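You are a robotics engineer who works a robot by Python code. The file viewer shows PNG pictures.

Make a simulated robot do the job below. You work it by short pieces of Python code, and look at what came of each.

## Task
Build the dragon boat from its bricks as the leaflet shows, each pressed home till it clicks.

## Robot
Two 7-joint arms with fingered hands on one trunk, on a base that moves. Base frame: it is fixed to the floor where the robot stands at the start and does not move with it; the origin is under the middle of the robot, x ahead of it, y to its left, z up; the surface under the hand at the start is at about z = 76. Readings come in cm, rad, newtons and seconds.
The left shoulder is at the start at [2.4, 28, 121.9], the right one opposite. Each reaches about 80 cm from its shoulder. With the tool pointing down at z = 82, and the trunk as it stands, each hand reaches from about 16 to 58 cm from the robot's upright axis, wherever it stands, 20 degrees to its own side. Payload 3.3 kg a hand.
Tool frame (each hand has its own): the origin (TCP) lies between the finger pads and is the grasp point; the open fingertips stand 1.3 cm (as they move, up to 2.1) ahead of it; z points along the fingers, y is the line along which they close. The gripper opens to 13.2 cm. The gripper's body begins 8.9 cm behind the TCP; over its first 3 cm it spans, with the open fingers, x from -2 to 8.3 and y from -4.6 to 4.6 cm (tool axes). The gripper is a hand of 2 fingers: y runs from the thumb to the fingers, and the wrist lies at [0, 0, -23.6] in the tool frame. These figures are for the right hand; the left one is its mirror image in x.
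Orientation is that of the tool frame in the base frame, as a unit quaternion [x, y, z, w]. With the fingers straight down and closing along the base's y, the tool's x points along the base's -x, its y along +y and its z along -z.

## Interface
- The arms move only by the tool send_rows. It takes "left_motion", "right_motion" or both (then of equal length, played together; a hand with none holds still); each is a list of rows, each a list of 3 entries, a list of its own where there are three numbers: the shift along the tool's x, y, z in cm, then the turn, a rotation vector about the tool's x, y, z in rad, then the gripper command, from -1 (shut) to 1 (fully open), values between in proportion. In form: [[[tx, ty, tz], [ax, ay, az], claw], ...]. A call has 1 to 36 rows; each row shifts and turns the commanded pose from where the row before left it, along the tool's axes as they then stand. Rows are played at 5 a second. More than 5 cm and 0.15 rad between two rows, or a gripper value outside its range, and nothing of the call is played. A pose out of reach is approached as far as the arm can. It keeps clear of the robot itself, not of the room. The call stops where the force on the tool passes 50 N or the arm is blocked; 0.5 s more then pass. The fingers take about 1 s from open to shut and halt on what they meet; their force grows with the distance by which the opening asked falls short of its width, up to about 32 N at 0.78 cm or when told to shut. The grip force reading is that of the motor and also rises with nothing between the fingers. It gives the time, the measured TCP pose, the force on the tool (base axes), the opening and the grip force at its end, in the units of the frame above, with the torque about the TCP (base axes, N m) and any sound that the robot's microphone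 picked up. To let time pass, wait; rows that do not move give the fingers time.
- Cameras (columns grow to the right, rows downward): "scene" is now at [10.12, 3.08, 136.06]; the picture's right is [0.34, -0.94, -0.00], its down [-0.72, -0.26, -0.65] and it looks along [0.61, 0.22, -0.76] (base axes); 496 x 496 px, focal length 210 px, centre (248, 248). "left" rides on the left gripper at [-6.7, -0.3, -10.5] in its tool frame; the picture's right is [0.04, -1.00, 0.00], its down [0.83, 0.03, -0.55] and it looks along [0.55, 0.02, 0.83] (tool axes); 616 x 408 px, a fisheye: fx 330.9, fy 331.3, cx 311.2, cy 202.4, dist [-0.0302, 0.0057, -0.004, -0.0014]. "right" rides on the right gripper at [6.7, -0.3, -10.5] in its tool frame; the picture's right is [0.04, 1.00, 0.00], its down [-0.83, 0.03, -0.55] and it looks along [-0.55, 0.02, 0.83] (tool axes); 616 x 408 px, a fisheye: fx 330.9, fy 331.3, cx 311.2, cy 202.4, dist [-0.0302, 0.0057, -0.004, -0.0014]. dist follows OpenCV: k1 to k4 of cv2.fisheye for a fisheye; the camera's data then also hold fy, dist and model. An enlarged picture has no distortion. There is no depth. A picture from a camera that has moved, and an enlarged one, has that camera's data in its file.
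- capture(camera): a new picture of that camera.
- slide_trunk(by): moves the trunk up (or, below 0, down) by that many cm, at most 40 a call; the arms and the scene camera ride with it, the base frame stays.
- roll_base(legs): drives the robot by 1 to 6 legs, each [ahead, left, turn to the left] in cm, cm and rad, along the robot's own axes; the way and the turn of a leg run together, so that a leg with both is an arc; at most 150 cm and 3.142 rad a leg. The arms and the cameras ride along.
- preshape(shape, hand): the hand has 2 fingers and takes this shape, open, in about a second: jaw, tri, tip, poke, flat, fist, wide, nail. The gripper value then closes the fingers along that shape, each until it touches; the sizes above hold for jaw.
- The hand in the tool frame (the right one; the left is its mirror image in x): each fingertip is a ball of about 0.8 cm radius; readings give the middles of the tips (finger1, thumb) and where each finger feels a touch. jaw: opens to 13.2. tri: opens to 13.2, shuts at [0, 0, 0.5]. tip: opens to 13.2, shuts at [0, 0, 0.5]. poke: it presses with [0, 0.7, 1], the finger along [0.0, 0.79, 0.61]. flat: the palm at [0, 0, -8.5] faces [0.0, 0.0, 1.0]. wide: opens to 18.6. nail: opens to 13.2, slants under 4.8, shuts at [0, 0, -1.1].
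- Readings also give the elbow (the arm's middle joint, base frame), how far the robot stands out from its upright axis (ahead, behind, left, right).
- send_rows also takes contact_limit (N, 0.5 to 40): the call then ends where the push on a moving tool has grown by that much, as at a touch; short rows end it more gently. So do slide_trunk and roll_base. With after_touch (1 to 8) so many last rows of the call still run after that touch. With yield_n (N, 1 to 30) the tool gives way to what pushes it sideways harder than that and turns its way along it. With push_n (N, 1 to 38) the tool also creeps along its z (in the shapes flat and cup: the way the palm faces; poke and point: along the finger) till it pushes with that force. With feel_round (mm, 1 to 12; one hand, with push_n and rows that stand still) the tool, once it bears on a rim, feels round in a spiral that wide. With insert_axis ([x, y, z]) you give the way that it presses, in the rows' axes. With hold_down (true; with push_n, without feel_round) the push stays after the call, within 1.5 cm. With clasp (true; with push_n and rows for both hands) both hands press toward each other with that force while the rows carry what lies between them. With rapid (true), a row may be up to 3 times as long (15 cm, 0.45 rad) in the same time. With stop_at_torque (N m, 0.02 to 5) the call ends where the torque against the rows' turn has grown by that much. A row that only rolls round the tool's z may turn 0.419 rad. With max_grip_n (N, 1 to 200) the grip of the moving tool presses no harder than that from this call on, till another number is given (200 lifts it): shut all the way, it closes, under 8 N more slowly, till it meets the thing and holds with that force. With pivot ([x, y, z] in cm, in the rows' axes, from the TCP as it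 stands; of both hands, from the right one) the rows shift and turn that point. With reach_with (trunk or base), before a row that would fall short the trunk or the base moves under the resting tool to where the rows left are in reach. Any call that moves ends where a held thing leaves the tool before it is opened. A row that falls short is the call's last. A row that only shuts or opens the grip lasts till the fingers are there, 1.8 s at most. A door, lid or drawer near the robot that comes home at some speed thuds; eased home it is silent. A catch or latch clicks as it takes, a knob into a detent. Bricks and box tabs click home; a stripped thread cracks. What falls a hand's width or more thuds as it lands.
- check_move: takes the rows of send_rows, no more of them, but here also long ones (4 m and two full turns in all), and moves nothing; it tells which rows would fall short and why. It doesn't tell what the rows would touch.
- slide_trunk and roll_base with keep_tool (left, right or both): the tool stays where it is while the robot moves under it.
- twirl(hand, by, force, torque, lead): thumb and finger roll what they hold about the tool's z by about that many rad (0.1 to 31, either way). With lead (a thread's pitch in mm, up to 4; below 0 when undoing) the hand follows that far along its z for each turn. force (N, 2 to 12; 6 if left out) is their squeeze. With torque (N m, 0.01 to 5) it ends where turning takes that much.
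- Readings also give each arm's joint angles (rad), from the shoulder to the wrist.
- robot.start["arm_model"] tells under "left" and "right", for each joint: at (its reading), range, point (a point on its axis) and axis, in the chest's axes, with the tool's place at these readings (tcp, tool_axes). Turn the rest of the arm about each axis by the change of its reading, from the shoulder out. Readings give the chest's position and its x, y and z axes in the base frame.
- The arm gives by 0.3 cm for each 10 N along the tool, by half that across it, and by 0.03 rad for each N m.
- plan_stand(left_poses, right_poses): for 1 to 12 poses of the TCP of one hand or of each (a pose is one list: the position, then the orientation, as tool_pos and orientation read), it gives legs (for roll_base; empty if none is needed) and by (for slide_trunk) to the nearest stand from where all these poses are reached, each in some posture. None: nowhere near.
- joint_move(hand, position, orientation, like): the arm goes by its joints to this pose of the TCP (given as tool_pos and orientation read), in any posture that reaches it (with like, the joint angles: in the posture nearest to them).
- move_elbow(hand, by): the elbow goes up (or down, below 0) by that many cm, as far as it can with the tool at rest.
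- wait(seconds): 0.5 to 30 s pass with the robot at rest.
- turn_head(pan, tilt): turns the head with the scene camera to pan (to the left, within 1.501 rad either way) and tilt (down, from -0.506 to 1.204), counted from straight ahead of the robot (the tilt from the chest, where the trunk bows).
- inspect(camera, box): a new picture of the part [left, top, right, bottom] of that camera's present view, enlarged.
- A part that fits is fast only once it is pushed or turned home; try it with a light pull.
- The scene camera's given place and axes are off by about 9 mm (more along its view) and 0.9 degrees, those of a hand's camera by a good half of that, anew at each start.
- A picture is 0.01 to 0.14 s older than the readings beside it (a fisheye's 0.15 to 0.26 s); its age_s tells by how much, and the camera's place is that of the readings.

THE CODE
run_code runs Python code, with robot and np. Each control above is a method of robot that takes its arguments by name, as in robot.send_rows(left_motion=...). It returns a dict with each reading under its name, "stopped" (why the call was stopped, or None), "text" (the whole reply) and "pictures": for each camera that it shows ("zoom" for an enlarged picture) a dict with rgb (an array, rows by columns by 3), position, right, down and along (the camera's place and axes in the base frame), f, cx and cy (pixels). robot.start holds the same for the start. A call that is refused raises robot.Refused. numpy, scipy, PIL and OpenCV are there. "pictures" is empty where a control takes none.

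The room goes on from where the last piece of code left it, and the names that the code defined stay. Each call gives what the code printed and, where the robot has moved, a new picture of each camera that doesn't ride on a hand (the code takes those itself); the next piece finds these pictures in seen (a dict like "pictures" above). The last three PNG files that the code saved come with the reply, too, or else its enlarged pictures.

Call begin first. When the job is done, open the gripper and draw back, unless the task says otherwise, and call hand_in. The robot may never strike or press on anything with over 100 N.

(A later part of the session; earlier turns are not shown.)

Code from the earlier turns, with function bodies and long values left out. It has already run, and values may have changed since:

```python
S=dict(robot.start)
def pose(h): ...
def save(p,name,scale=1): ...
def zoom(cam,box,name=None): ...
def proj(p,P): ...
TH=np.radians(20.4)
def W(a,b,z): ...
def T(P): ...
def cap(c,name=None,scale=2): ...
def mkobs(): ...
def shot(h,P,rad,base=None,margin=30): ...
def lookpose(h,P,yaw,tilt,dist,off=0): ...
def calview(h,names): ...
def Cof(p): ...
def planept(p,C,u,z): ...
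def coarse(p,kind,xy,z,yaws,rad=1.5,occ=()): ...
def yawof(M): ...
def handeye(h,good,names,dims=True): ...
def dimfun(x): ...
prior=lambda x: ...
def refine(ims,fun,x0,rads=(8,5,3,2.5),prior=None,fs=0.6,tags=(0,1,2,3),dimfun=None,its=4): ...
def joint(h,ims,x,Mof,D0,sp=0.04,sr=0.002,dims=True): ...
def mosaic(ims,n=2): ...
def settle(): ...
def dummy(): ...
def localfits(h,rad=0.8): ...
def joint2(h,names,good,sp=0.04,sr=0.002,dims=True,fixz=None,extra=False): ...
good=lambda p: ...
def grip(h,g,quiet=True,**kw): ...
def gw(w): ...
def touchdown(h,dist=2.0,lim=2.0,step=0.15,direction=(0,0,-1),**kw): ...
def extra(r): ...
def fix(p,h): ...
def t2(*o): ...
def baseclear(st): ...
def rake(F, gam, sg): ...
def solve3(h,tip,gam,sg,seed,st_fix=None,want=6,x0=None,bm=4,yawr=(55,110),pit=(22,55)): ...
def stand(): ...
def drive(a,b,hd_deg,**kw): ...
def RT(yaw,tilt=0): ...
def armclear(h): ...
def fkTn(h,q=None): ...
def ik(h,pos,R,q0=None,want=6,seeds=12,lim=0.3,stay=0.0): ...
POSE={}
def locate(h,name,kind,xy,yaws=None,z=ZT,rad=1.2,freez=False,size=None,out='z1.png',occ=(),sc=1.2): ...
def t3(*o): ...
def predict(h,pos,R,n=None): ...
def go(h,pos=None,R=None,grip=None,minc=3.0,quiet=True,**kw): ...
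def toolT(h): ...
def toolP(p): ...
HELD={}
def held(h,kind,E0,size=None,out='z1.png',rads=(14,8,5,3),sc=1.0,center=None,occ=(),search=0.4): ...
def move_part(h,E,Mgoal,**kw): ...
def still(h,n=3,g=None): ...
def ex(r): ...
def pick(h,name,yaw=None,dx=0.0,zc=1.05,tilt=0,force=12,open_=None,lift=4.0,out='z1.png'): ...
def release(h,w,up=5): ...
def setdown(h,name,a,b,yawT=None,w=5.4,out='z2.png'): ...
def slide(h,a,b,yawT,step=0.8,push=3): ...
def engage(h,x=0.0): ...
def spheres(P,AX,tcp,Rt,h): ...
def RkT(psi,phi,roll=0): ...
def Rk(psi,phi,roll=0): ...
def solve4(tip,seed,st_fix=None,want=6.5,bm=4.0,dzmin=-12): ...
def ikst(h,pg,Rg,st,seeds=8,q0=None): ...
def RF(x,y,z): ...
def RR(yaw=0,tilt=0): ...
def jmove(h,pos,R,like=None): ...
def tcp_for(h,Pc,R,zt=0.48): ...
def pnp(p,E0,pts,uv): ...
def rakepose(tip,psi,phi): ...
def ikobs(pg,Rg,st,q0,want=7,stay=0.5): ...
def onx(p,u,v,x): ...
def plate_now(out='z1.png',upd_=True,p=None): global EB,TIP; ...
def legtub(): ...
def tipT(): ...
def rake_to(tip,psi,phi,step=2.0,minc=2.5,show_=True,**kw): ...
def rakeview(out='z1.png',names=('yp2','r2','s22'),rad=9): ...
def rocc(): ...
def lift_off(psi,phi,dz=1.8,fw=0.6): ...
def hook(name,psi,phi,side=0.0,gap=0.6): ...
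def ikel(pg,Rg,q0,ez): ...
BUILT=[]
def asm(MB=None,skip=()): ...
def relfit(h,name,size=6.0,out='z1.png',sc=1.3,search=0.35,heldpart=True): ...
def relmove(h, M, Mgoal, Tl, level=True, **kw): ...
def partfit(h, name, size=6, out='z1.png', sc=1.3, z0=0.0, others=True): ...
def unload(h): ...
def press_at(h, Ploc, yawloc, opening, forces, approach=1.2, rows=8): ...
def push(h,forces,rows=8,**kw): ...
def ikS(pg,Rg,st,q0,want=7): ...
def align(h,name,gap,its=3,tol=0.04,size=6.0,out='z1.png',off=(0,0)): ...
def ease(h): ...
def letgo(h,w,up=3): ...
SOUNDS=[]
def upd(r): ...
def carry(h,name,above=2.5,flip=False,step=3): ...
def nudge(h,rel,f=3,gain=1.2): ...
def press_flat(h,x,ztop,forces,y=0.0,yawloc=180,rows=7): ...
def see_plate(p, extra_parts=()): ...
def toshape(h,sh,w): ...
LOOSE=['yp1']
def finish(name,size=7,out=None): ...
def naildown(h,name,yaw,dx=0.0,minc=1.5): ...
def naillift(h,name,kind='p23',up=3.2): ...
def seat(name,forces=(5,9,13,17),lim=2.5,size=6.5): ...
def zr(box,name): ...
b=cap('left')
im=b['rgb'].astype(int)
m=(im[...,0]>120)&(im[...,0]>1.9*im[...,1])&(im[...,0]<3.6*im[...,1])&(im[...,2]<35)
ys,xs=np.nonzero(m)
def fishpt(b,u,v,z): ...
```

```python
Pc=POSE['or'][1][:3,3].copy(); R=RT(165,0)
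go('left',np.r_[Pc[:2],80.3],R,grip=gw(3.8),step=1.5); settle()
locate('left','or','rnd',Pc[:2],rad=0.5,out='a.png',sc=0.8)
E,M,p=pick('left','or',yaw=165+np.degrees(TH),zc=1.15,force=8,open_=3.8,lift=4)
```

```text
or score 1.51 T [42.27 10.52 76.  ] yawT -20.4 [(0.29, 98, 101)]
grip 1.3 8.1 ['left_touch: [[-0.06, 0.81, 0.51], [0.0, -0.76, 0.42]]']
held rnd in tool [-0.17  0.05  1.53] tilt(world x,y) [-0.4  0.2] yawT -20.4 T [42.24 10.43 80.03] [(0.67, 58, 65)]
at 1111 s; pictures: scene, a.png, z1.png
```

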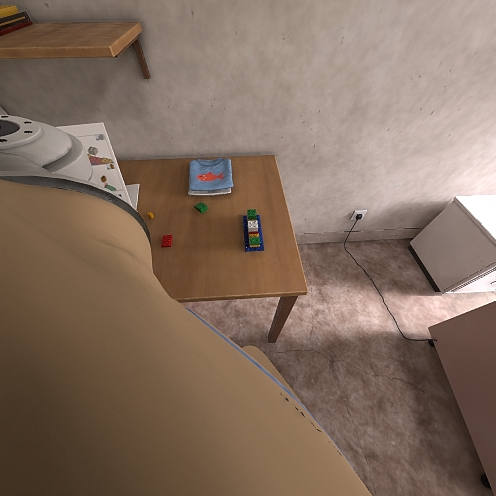

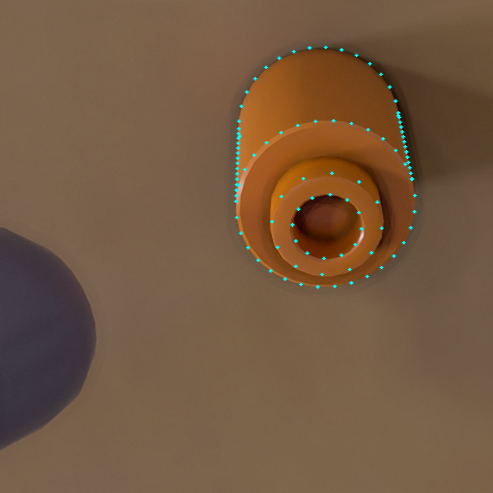

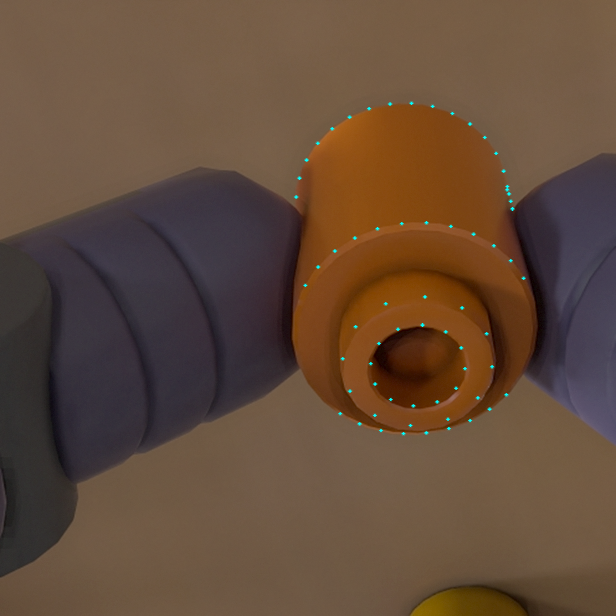

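```python
def setyaw(h,yawloc):
    kind,E=HELD[h]; Tl=toolT(h); M=Tl@E; ty=np.arctan2(-Tl[1,0],-Tl[0,0])
    d=(ty-np.radians(yawloc))-yawof(M); HELD[h]=(kind,E@Tp(0,0,0,d))
setyaw('left',90)
go('left',W(42.3,0,85.5),RT(150,0),step=2)
carry('left','or',above=2.2,step=2.5)
rel,*_=relfit('left','or',size=5.0)
save(cap('left'),'a.png',1.5)
```

```text
[1.607, 0.942, -1.887, 1.854, -1.276, -0.079, 0.291] 1.31
or rel xyz [-0.15  0.07  2.13] rot deg [ 0.4 -0.6  0.3] plate T [ 49.47 -29.71  76.05] -0.4 [(0.71, 62, 62)] [(0.34, 558, 565)]
at 1117 s; pictures: scene, z1.png, a.png
```

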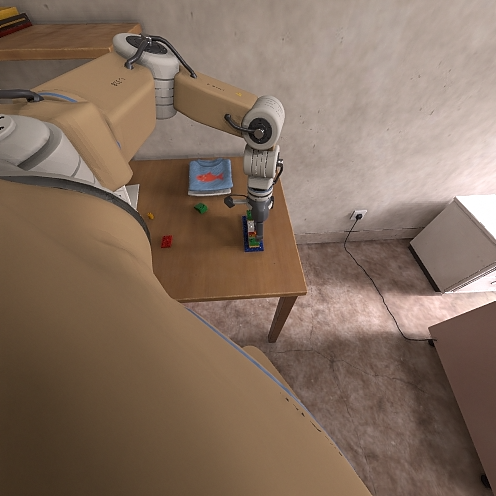

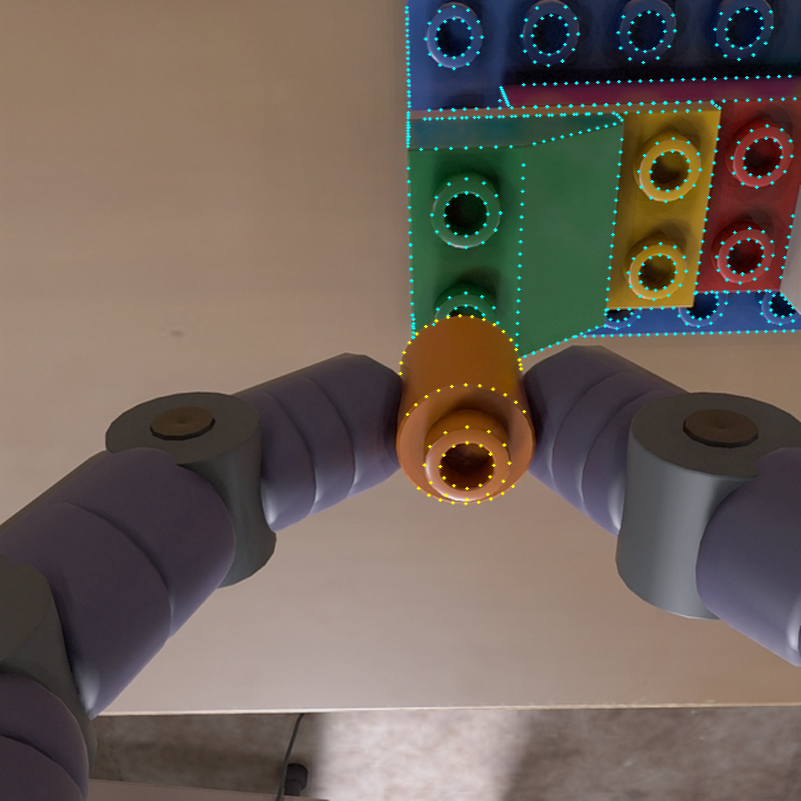

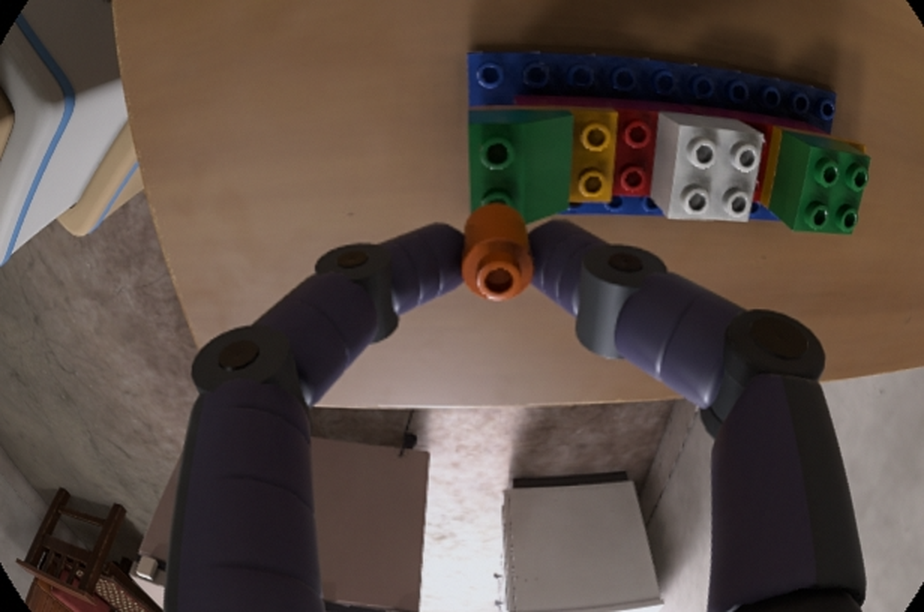

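```python
rel=align('left','or',0.8,its=3,size=5.0,tol=0.05,out='a.png')
r=touchdown('left',1.0,lim=1.5,step=0.08); settle(); print(S['left_mean force'],ex(r)[-2:])
rel,*_=relfit('left','or',size=5.0)
```

```text
or rel xyz [-0.15  0.05  2.09] rot deg [ 0.6 -0.6  0.3] plate T [ 49.47 -29.71  76.05] -0.4 [(0.77, 63, 63)] [(0.35, 560, 569)]
or rel xyz [ 0.08 -0.02  0.8 ] rot deg [ 0.4 -2.2 -0.3] plate T [ 49.37 -29.73  75.95] -0.3 [(0.67, 64, 64)] [(0.34, 494, 498)]
or rel xyz [-0.04 -0.01  0.76] rot deg [ 0.6 -0.  -0.2] plate T [ 49.46 -29.67  75.94] -0.3 [(0.43, 62, 64)] [(0.31, 430, 435)]
[0.16, -0.01, -0.33] ['left_touch: [[-0.12, 0.81, 0.48], [-0.05, -0.62, 0.43]]', "stopped in row 11 (left hand): the force on the tool changed by as much as was asked; the commanded pose now lies on the row's line, as far along as the tool got"]
or rel xyz [-0.13  0.02  0.22] rot deg [ 0.6  0.5 -0.2] plate T [ 49.51 -29.64  76.03] -0.4 [(0.36, 62, 64)] [(0.33, 422, 424)]
at 1123 s; pictures: scene, a.png, z1.png
```

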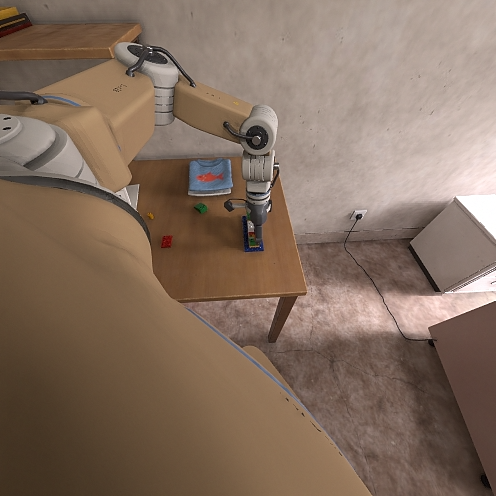

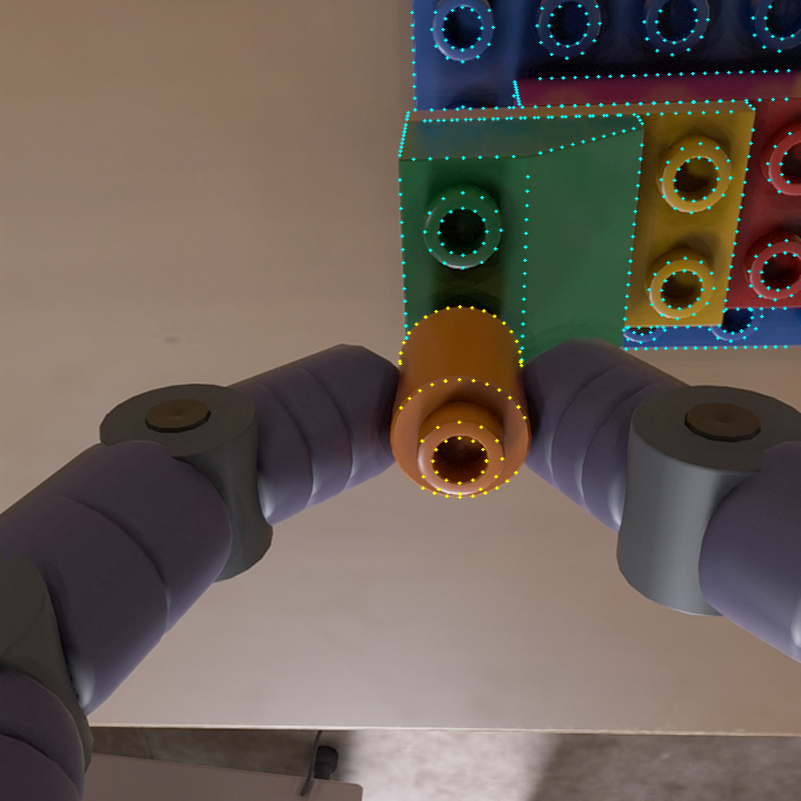

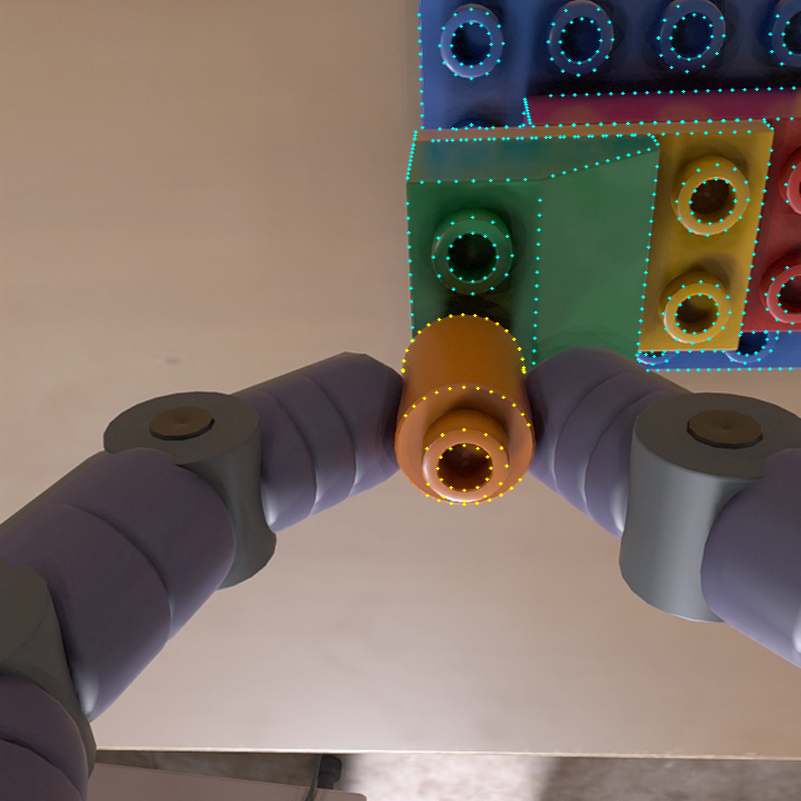

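```python
print(HELD['left'][1][:3,3].round(2))
def relz(rel,Mt,p,z):
    c=(np.linalg.inv(Mt)@Cof(p))[:3,3]; q=rel[:3,3]; t=(z-q[2])/(c[2]-q[2]); out=rel.copy(); out[:3,3]=q+t*(c-q); return out
push('left',(1.5,),rows=5)
rel,M,Mt,Tl,p=relfit('left','or',size=3.5)
print(relz(rel,Mt,p,0.42)[:3,3].round(3), HELD['left'][1][:3,3].round(2))
```

```text
[-0.15  0.06  1.64]
1.5 [ 42.28 -30.41  82.95] [0.02, -0.18, 1.48] 1.33 ['left_touch: [[-0.13, 0.82, 0.43], [-0.02, -0.69, 0.4]]']
or rel xyz [-0.12 -0.04  0.12] rot deg [ 1.1  0.6 -0.2] plate T [ 49.51 -29.63  76.07] -0.5 [(0.65, 63, 64)] [(0.38, 92, 93)]
[-0.12  0.11  0.42] [-0.13  0.06  1.68]
at 1124 s; pictures: scene, z1.png
```

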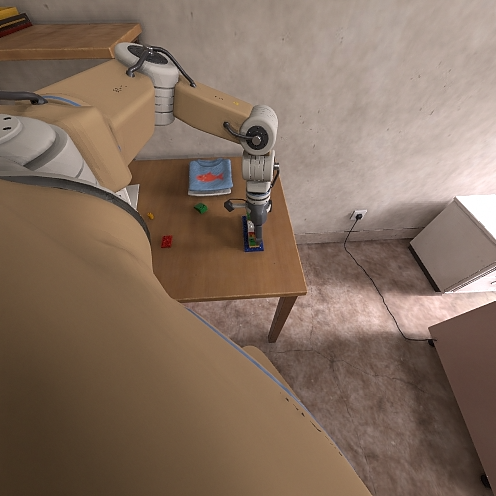

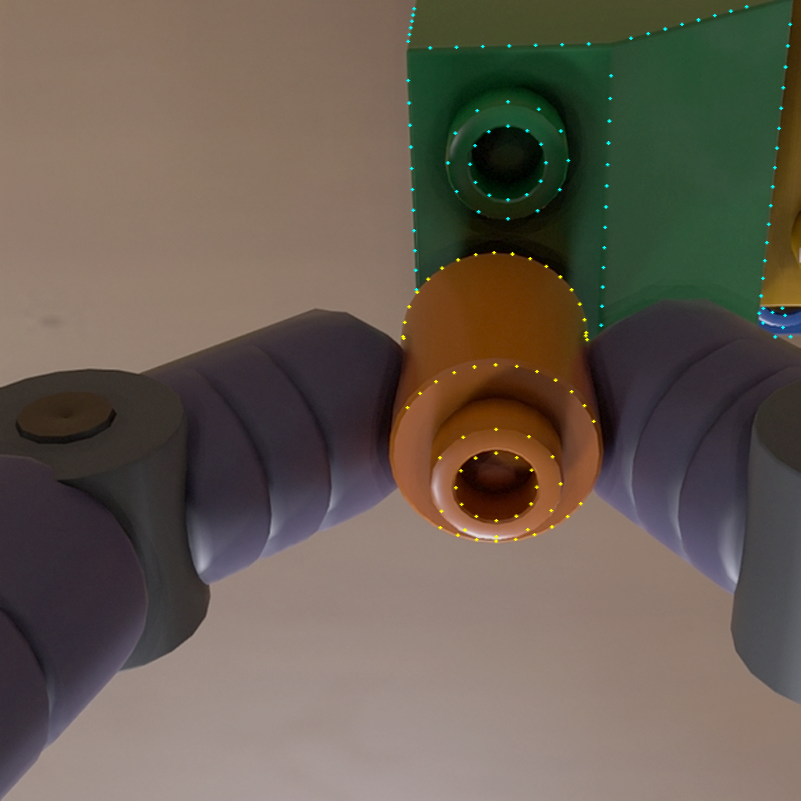

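```python
rr=relz(rel,Mt,p,0.38); print(rr[:3,3].round(3))
nudge('left',rr,f=1.5,gain=1.0); print(T(pose('left')[0]),S['left_mean force'])
rel,M,Mt,Tl,p=relfit('left','or',size=4.5)
print(relz(rel,Mt,p,0.42)[:3,3].round(3),relz(rel,Mt,p,0.33)[:3,3].round(3), HELD['left'][1][:3,3].round(2))
```

```text
[-0.12  0.09  0.38]
[ 42.42 -30.76  82.85] [0.1, -0.17, 0.58]
or rel xyz [-0.   -0.13  0.09] rot deg [1.  0.8 0.1] plate T [ 49.44 -29.73  75.93] -0.7 [(0.51, 62, 65)] [(0.39, 295, 297)]
[-0.    0.04  0.42] [-0.   -0.01  0.33] [-0.13  0.06  1.68]
at 1125 s; pictures: scene, z1.png
```

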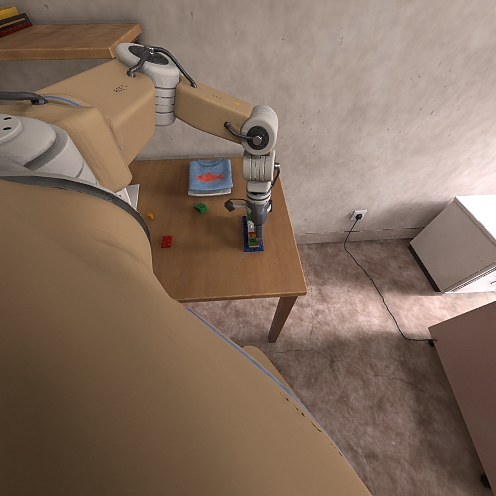

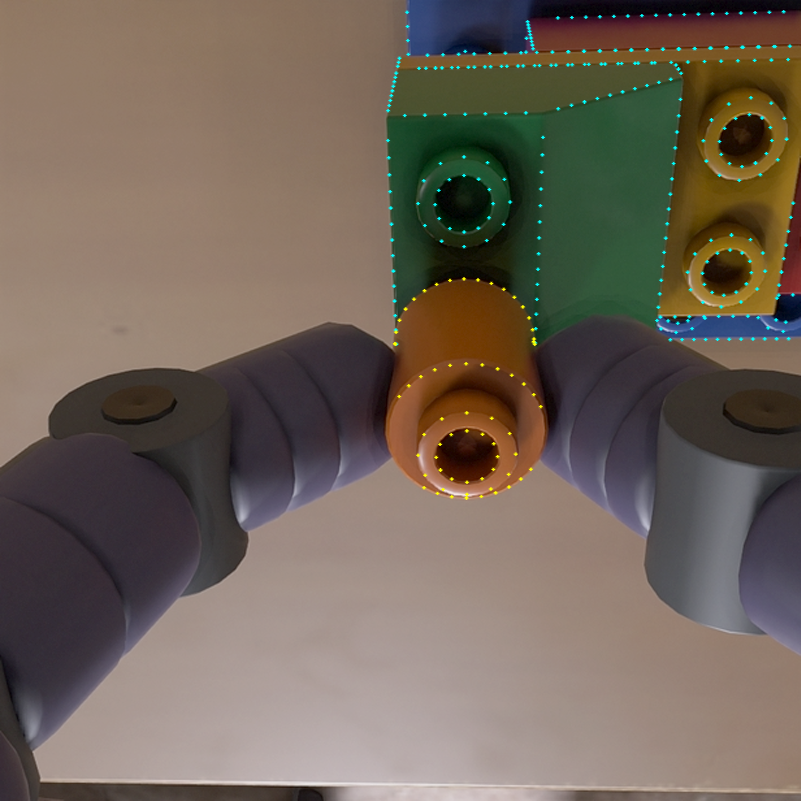

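```python
ok=push('left',(3,4.5,6),rows=7); print(ok)
rel,M,Mt,Tl,p=relfit('left','or',size=4.5)
print(relz(rel,Mt,p,0.0)[:3,3].round(3),relz(rel,Mt,p,0.33)[:3,3].round(3), HELD['left'][1][:3,3].round(2))
```

```text
3 [ 42.36 -30.66  82.76] [-0.27, -0.01, 2.4] 1.35 ['left_touch: [[-0.1, 0.82, 0.55], [-0.04, -0.73, 0.37]]']
4.5 [ 42.49 -30.72  82.6 ] [-0.35, -0.17, 3.37] 1.35 ['left_touch: [[-0.09, 0.86, 0.5], [-0.06, -0.71, 0.44]]']
   >> heard: click
6 [ 42.4  -30.62  82.46] [-0.28, 0.3, 4.85] 1.41 ['left_touch: [[-0.08, 0.92, 0.45], [-0.14, -0.73, 0.34]]', 'heard: click']
True
or rel xyz [-0.02 -0.16 -0.31] rot deg [1.5 0.  0.1] plate T [ 49.56 -29.7   75.99] -0.6 [(0.33, 56, 60)] [(0.37, 281, 283)]
[-0.02 -0.    0.  ] [-0.02  0.17  0.33] [-0.13  0.08  1.59]
at 1130 s; pictures: scene, z1.png
```

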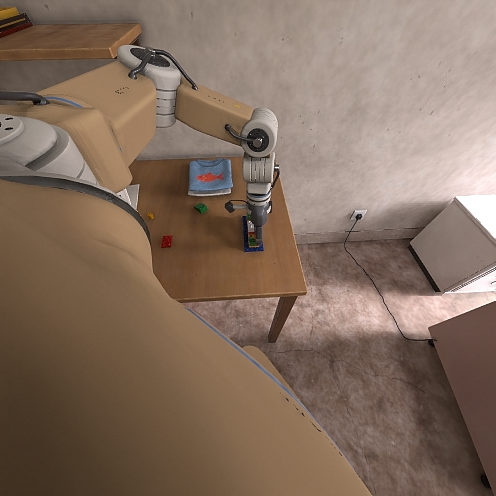

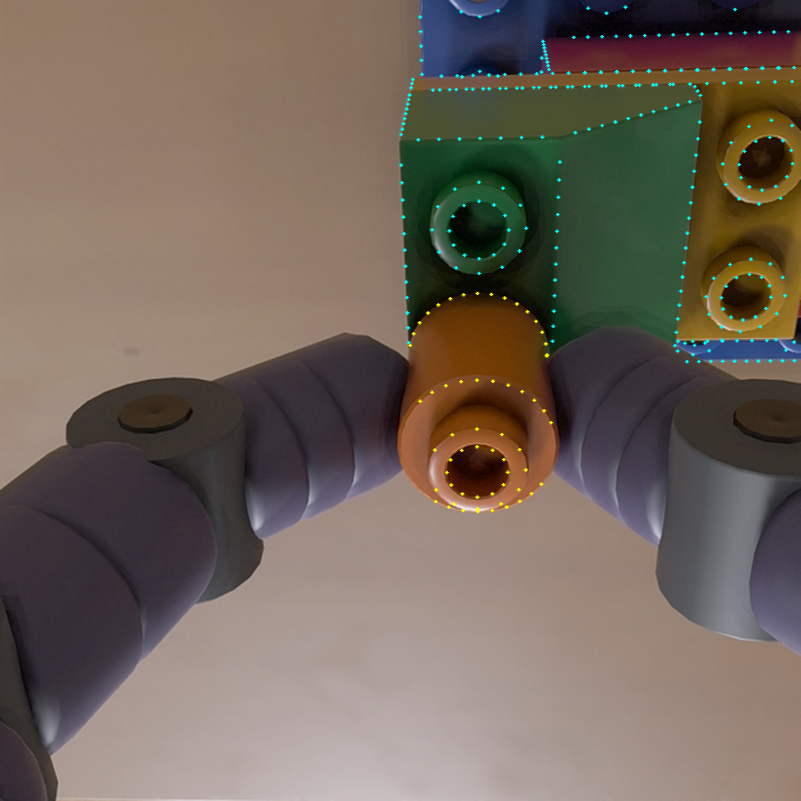

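```python
letgo('left',3.8,up=4); settle(); BUILT.append('or')
P=W(49.5,-17,84.5); R=RT(90,-30)
print(predict('left',P,R))
go('left',W(47,-22,88),RT(90,0),grip=1,step=2.5)
go('left',P,R,step=2); settle()
MB=POSE['blue'][1]
b=cap('left'); save(np.ascontiguousarray(b['rgb'][::-1,::-1]),'a.png',1.5)
for x,n in ((-5,'b.png'),(4,'z1.png')):
    p=shot('left',ap(MB,[x,0,3]),5,base=b,margin=5); save(np.ascontiguousarray(p['rgb'][::-1,::-1]),n,1.4)
```

```text
({}, array([ 1.53,  1.79, -2.04,  1.86, -0.61,  0.15, -0.57]))
at 1139 s; pictures: scene, a.png, b.png, z1.png
```

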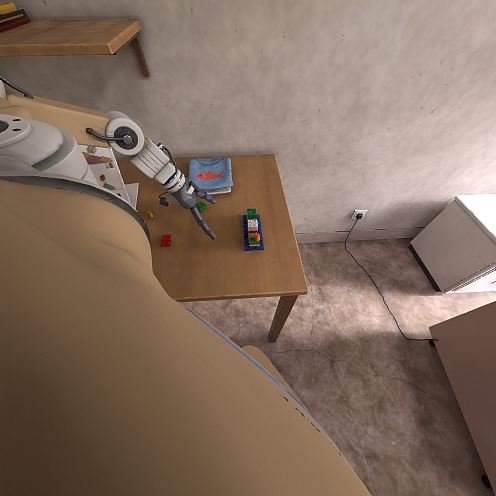

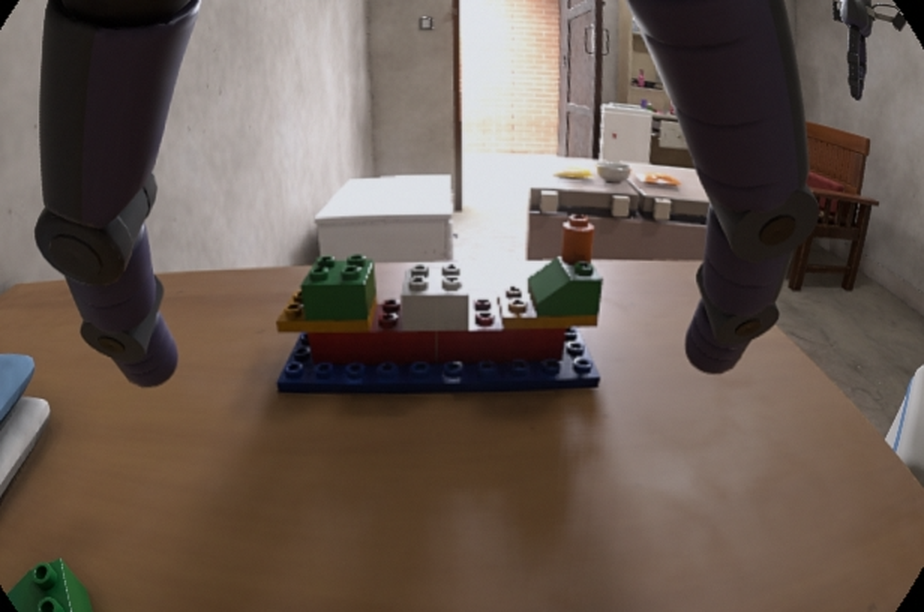

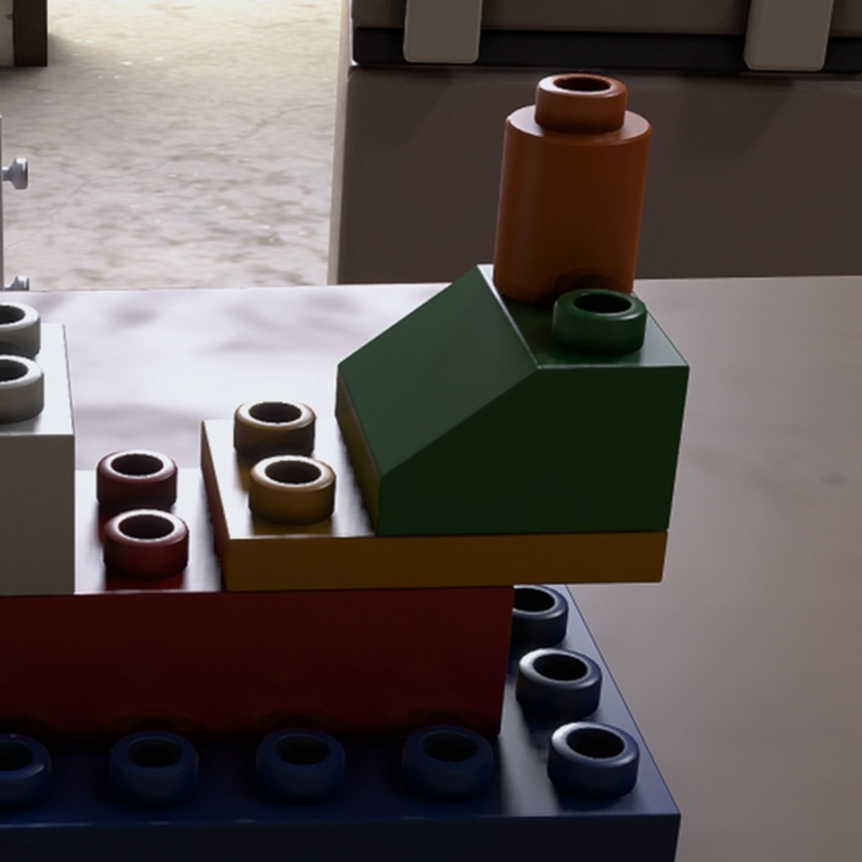

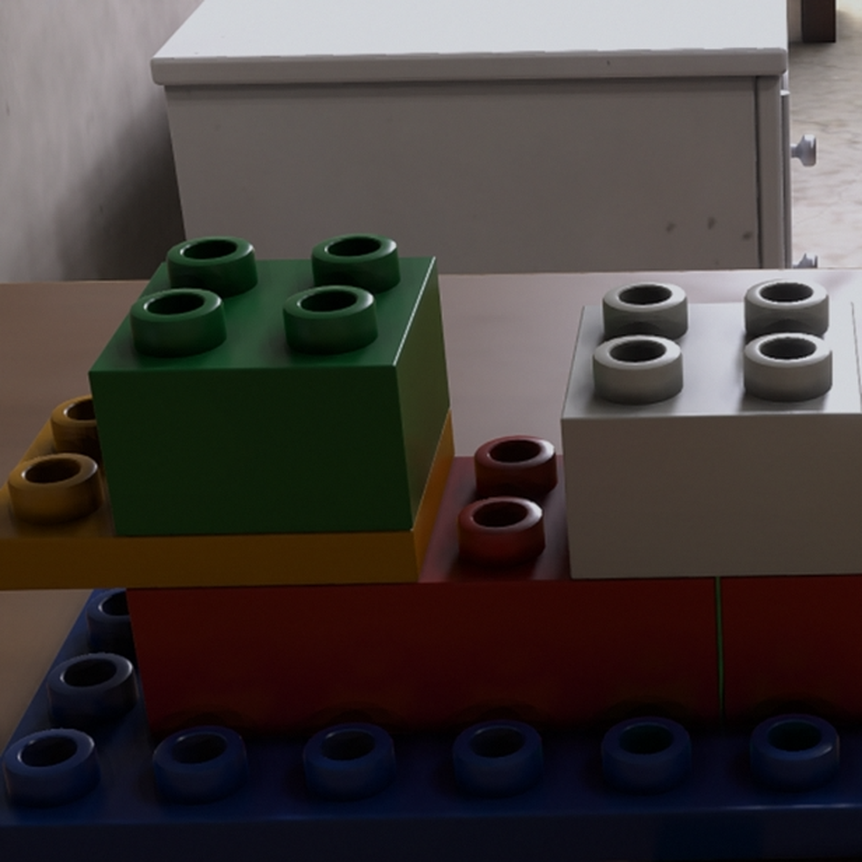

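```python
go('left',W(47,-8,87),RT(130,-10),step=2.5)
go('left',W(46.2,-0.2,83.5),RT(181,0),step=2.5); settle()
toshape('left','nail',4.3)
go('left',W(46.5,-0.2,80.5),RT(181,0),step=1.5); settle()
M,p=locate('left','rp','p23',POSE['rp'][1][:2,3],yaws=yawof(POSE['rp'][1])+np.radians(np.arange(-10,11,5)))
naildown('left','rp',np.degrees(yawof(M))+180,dx=-0.8)
save(cap('left'),'a.png',1.5)
```

```text
rp score 2.05 T [47.63 -0.17 75.89] yawT 0.6 [(0.45, 244, 245)]
[46.91 -0.42 75.62] [0.17, 0.16, 0.58] ["stopped in row 14 (left hand): the force on the tool changed by as much as was asked; the commanded pose now lies on the row's line, as far along as the tool got"]
at 1156 s; pictures: scene, z1.png, a.png
```

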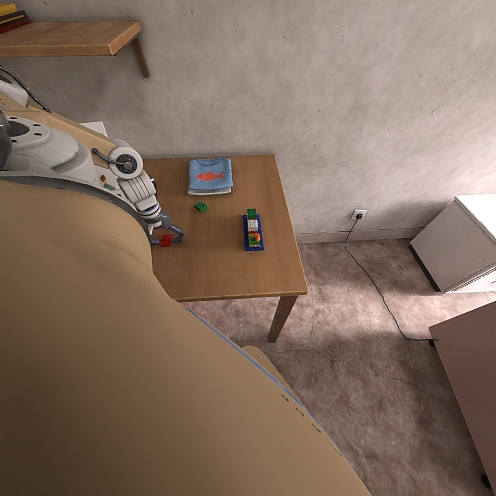

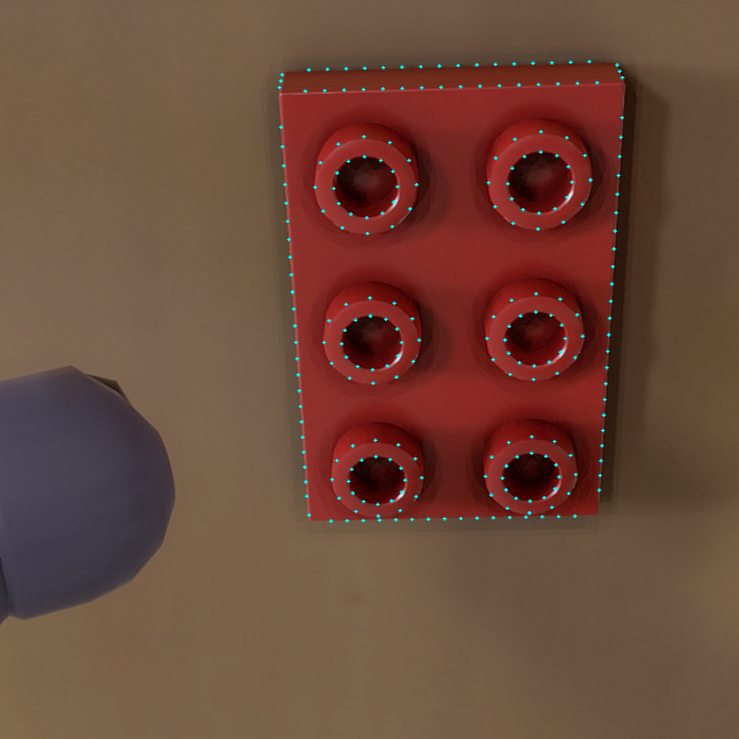

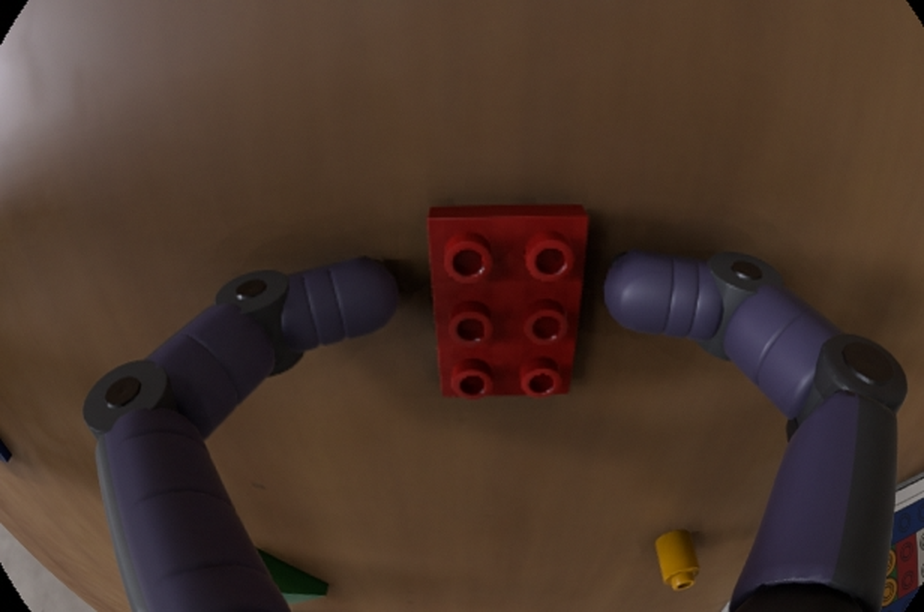

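```python
E0=naillift('left','rp')
E,M,p=held('left','p23',E0,size=4)
save(cap('left'),'a.png',1.5)
```

```text
[46.86 -0.28 75.57] [-0.21, 0.0, 2.35]
[46.81 -0.23 75.61] 2.82 5.5 ['left_touch: [[0.0, 1.57, -1.04], [-0.03, -1.85, -1.01]]']
[47.03 -0.3  78.69] 2.49 4.6 ['left_touch: [[0.05, 1.44, -0.38], [0.12, -1.67, -0.38]]']
held p23 in tool [ 0.76 -0.09  0.05] tilt(world x,y) [ 0.6 -1.5] yawT 0.8 T [47.58 -0.25 78.44] [(0.53, 213, 216)]
at 1161 s; pictures: scene, z1.png, a.png
```

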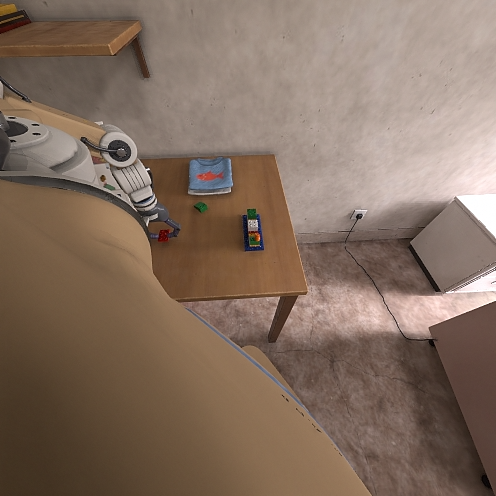

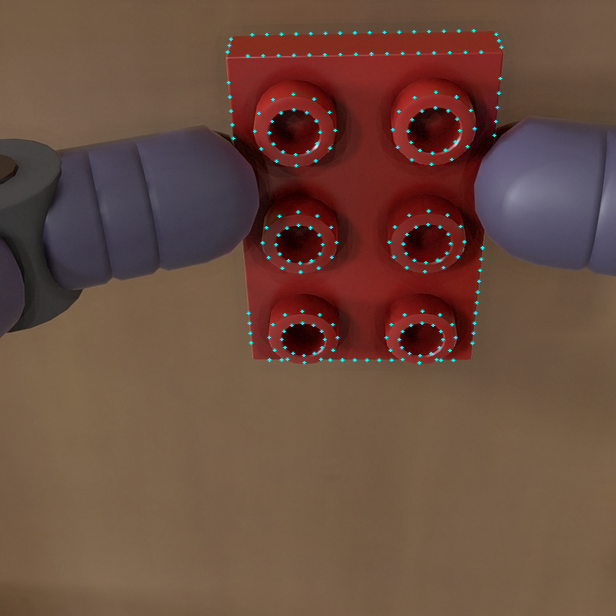

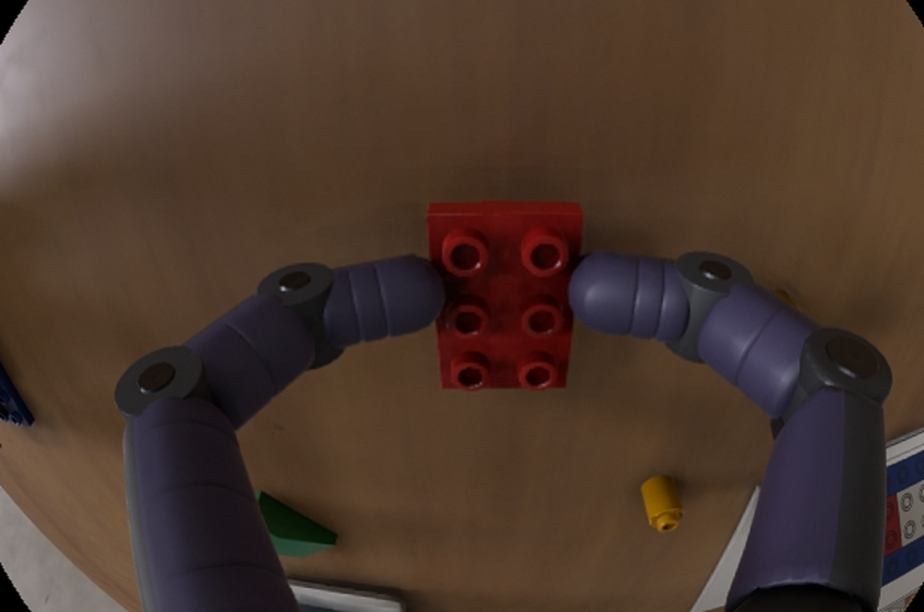

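```python
go('left',W(49,-4,82),step=1.0); settle(); print(S['left_width'])
carry('left','rp',above=2.0,step=1.8)
rel=align('left','rp',0.8,its=3,size=6.5,tol=0.05)
```

```text
2.49
[1.55, 0.942, -1.874, 1.274, -1.208, 0.075, 1.302] 2.49
rp rel xyz [0.15 0.07 2.02] rot deg [-1.7  0.2 -0.4] plate T [ 49.42 -29.57  76.11] -0.4 [(0.32, 209, 214)] [(0.4, 490, 506)]
rp rel xyz [-0.07 -0.01  0.83] rot deg [0.3 0.4 0. ] plate T [ 49.48 -29.72  75.95] -0.5 [(0.38, 207, 210)] [(0.31, 462, 464)]
rp rel xyz [ 0.02 -0.02  0.78] rot deg [-0.1 -0.3  0. ] plate T [ 49.42 -29.63  76.02] -0.6 [(0.38, 207, 210)] [(0.35, 449, 456)]
at 1172 s; pictures: scene, z1.png
```

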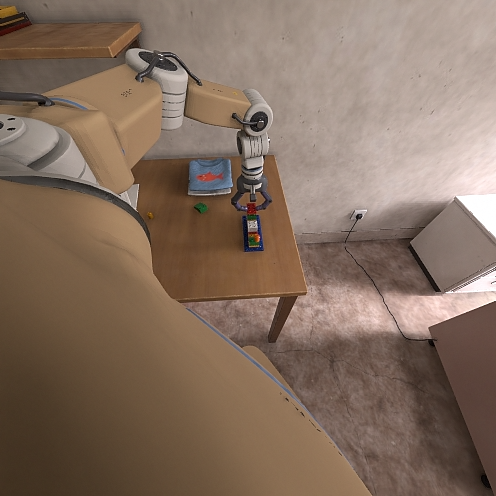

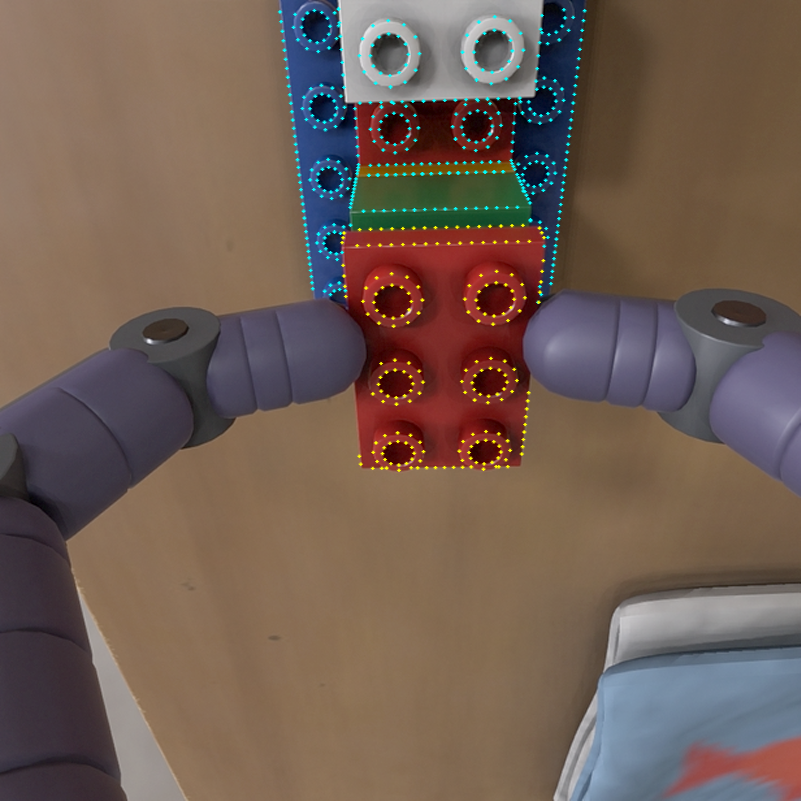

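```python
ok,rel=seat('rp',forces=(3,5,7),lim=2)
```

```text
[-0.05, -0.21, -0.37] ["stopped in row 9 (left hand): the force on the tool changed by as much as was asked; the commanded pose now lies on the row's line, as far along as the tool got"]
rp rel xyz [0.01 0.   0.29] rot deg [0.3 0.1 0.1] plate T [ 49.36 -29.73  76.08] -0.6 [(0.39, 216, 219)] [(0.35, 455, 468)]
3 [ 54.17 -29.82  81.48] [-0.03, -0.29, 2.4] 2.53 ['left_touch: [[-0.01, 1.52, -0.39], [0.0, -1.69, -0.36]]']
5 [ 54.37 -29.99  81.39] [-0.46, -0.59, 4.13] 2.59 ['left_touch: [[-0.01, 1.4, -0.5], [-0.02, -1.73, -0.52]]']
7 [ 54.36 -29.98  81.37] [-0.57, -0.27, 6.13] 2.56 ['left_touch: [[-0.03, 1.53, -0.51], [0.04, -1.71, -0.54]]']
False
rp rel xyz [0.01 0.   0.26] rot deg [0.4 0.2 0.1] plate T [ 49.42 -29.7   75.99] -0.7 [(0.39, 215, 218)] [(0.37, 448, 461)]
at 1179 s; pictures: scene, z1.png
```

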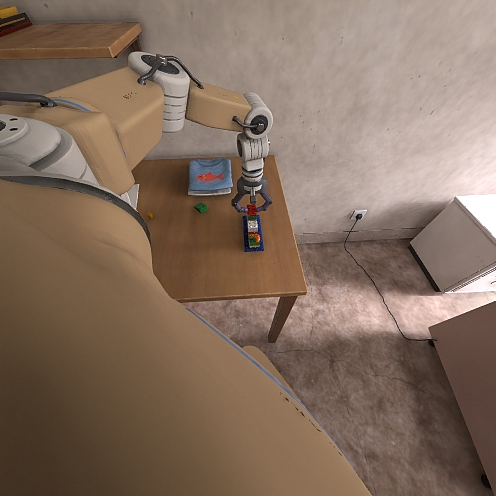

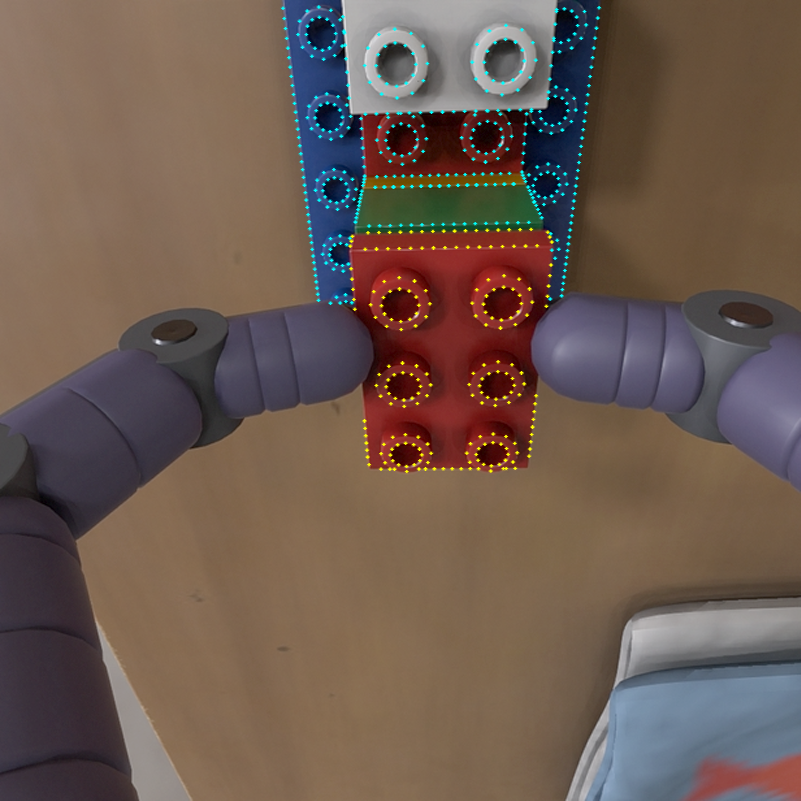

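```python
letgo('left',4.2,up=4.5)
toshape('left','jaw',0)
LOOSE.append('rp')
ok=press_flat('left',4.75,5.12+0.64+0.3,(10,15,20)); print(ok)
finish('rp',out='z1.png')
print(SOUNDS[-3:])
```

```text
plate [ 49.36 -29.78  76.1 ] -0.7 [(0.35, 520, 547)]
plate [ 49.49 -29.84  76.04] -0.7 [(0.31, 527, 551)]
touch 0.17 ["stopped in row 7 (left hand): the force on the tool changed by as much as was asked; the commanded pose now lies on the row's line, as far along as the tool got"]
10 [ 54.24 -30.13  83.66] [0.17, 2.67, 8.25] 0.02 []
   >> heard: click
15 [ 54.18 -30.09  83.51] [0.48, 3.12, 12.26] 0.02 ['heard: click']
True
rp placed: xyz [-0.01 -0.   -0.04] rot [0.1 0.2 0.1] plate T [ 49.37 -29.85  76.01] -0.7 [(0.29, 793, 803)]
[(1085.8, 'heard: click'), (1130.4, 'heard: click'), (1201.1, 'heard: click')]
at 1208 s; pictures: scene, z1.png
```

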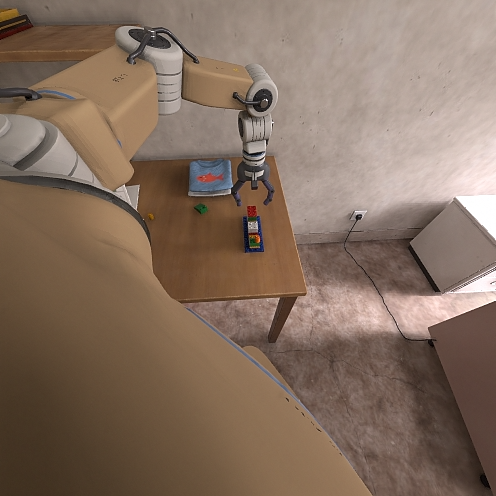

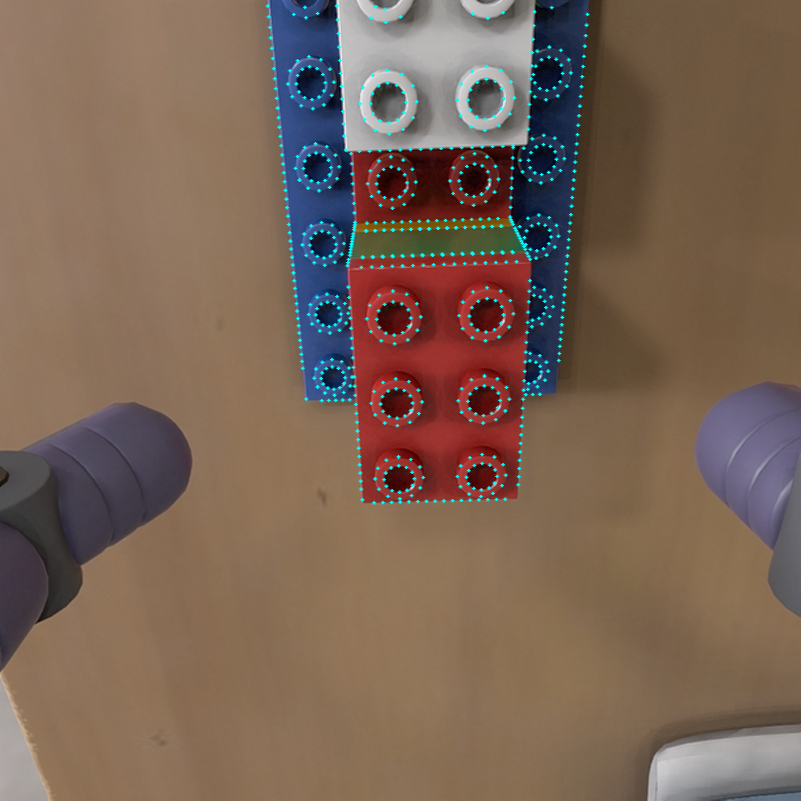

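```python
print(predict('left',W(61.5,-12,81.5),RT(221,0)), predict('left',W(62.8,-10.9,77.5),RT(221,0)))
go('left',W(58,-19,86),RT(205,0),step=2.5)
go('left',W(61.3,-12.2,81.5),RT(221,0),grip=gw(5.6),step=2); settle()
print(T(pose('left')[0]),S['left_joint angles'])
M,p=locate('left','s23','s23',POSE['s23'][1][:2,3],yaws=yawof(POSE['s23'][1])+np.radians(np.arange(-15,16,5)))
```

```text
({'table': (9.1, 22), 'shirt': (8.7, 22)}, array([ 1.46,  1.24, -1.94,  1.06, -1.12,  0.2 ,  1.55])) ({'table': (5.1, 21), 'shirt': (5.2, 22)}, array([ 1.3 ,  1.14, -1.96,  0.83, -0.99,  0.32,  1.5 ]))
[ 61.32 -12.12  81.65] [1.45, 1.265, -1.881, 1.103, -1.147, 0.148, 1.559]
s23 score 1.72 T [ 62.97 -10.82  75.98] yawT 40.7 [(0.68, 167, 179)]
at 1211 s; pictures: scene, z1.png
```

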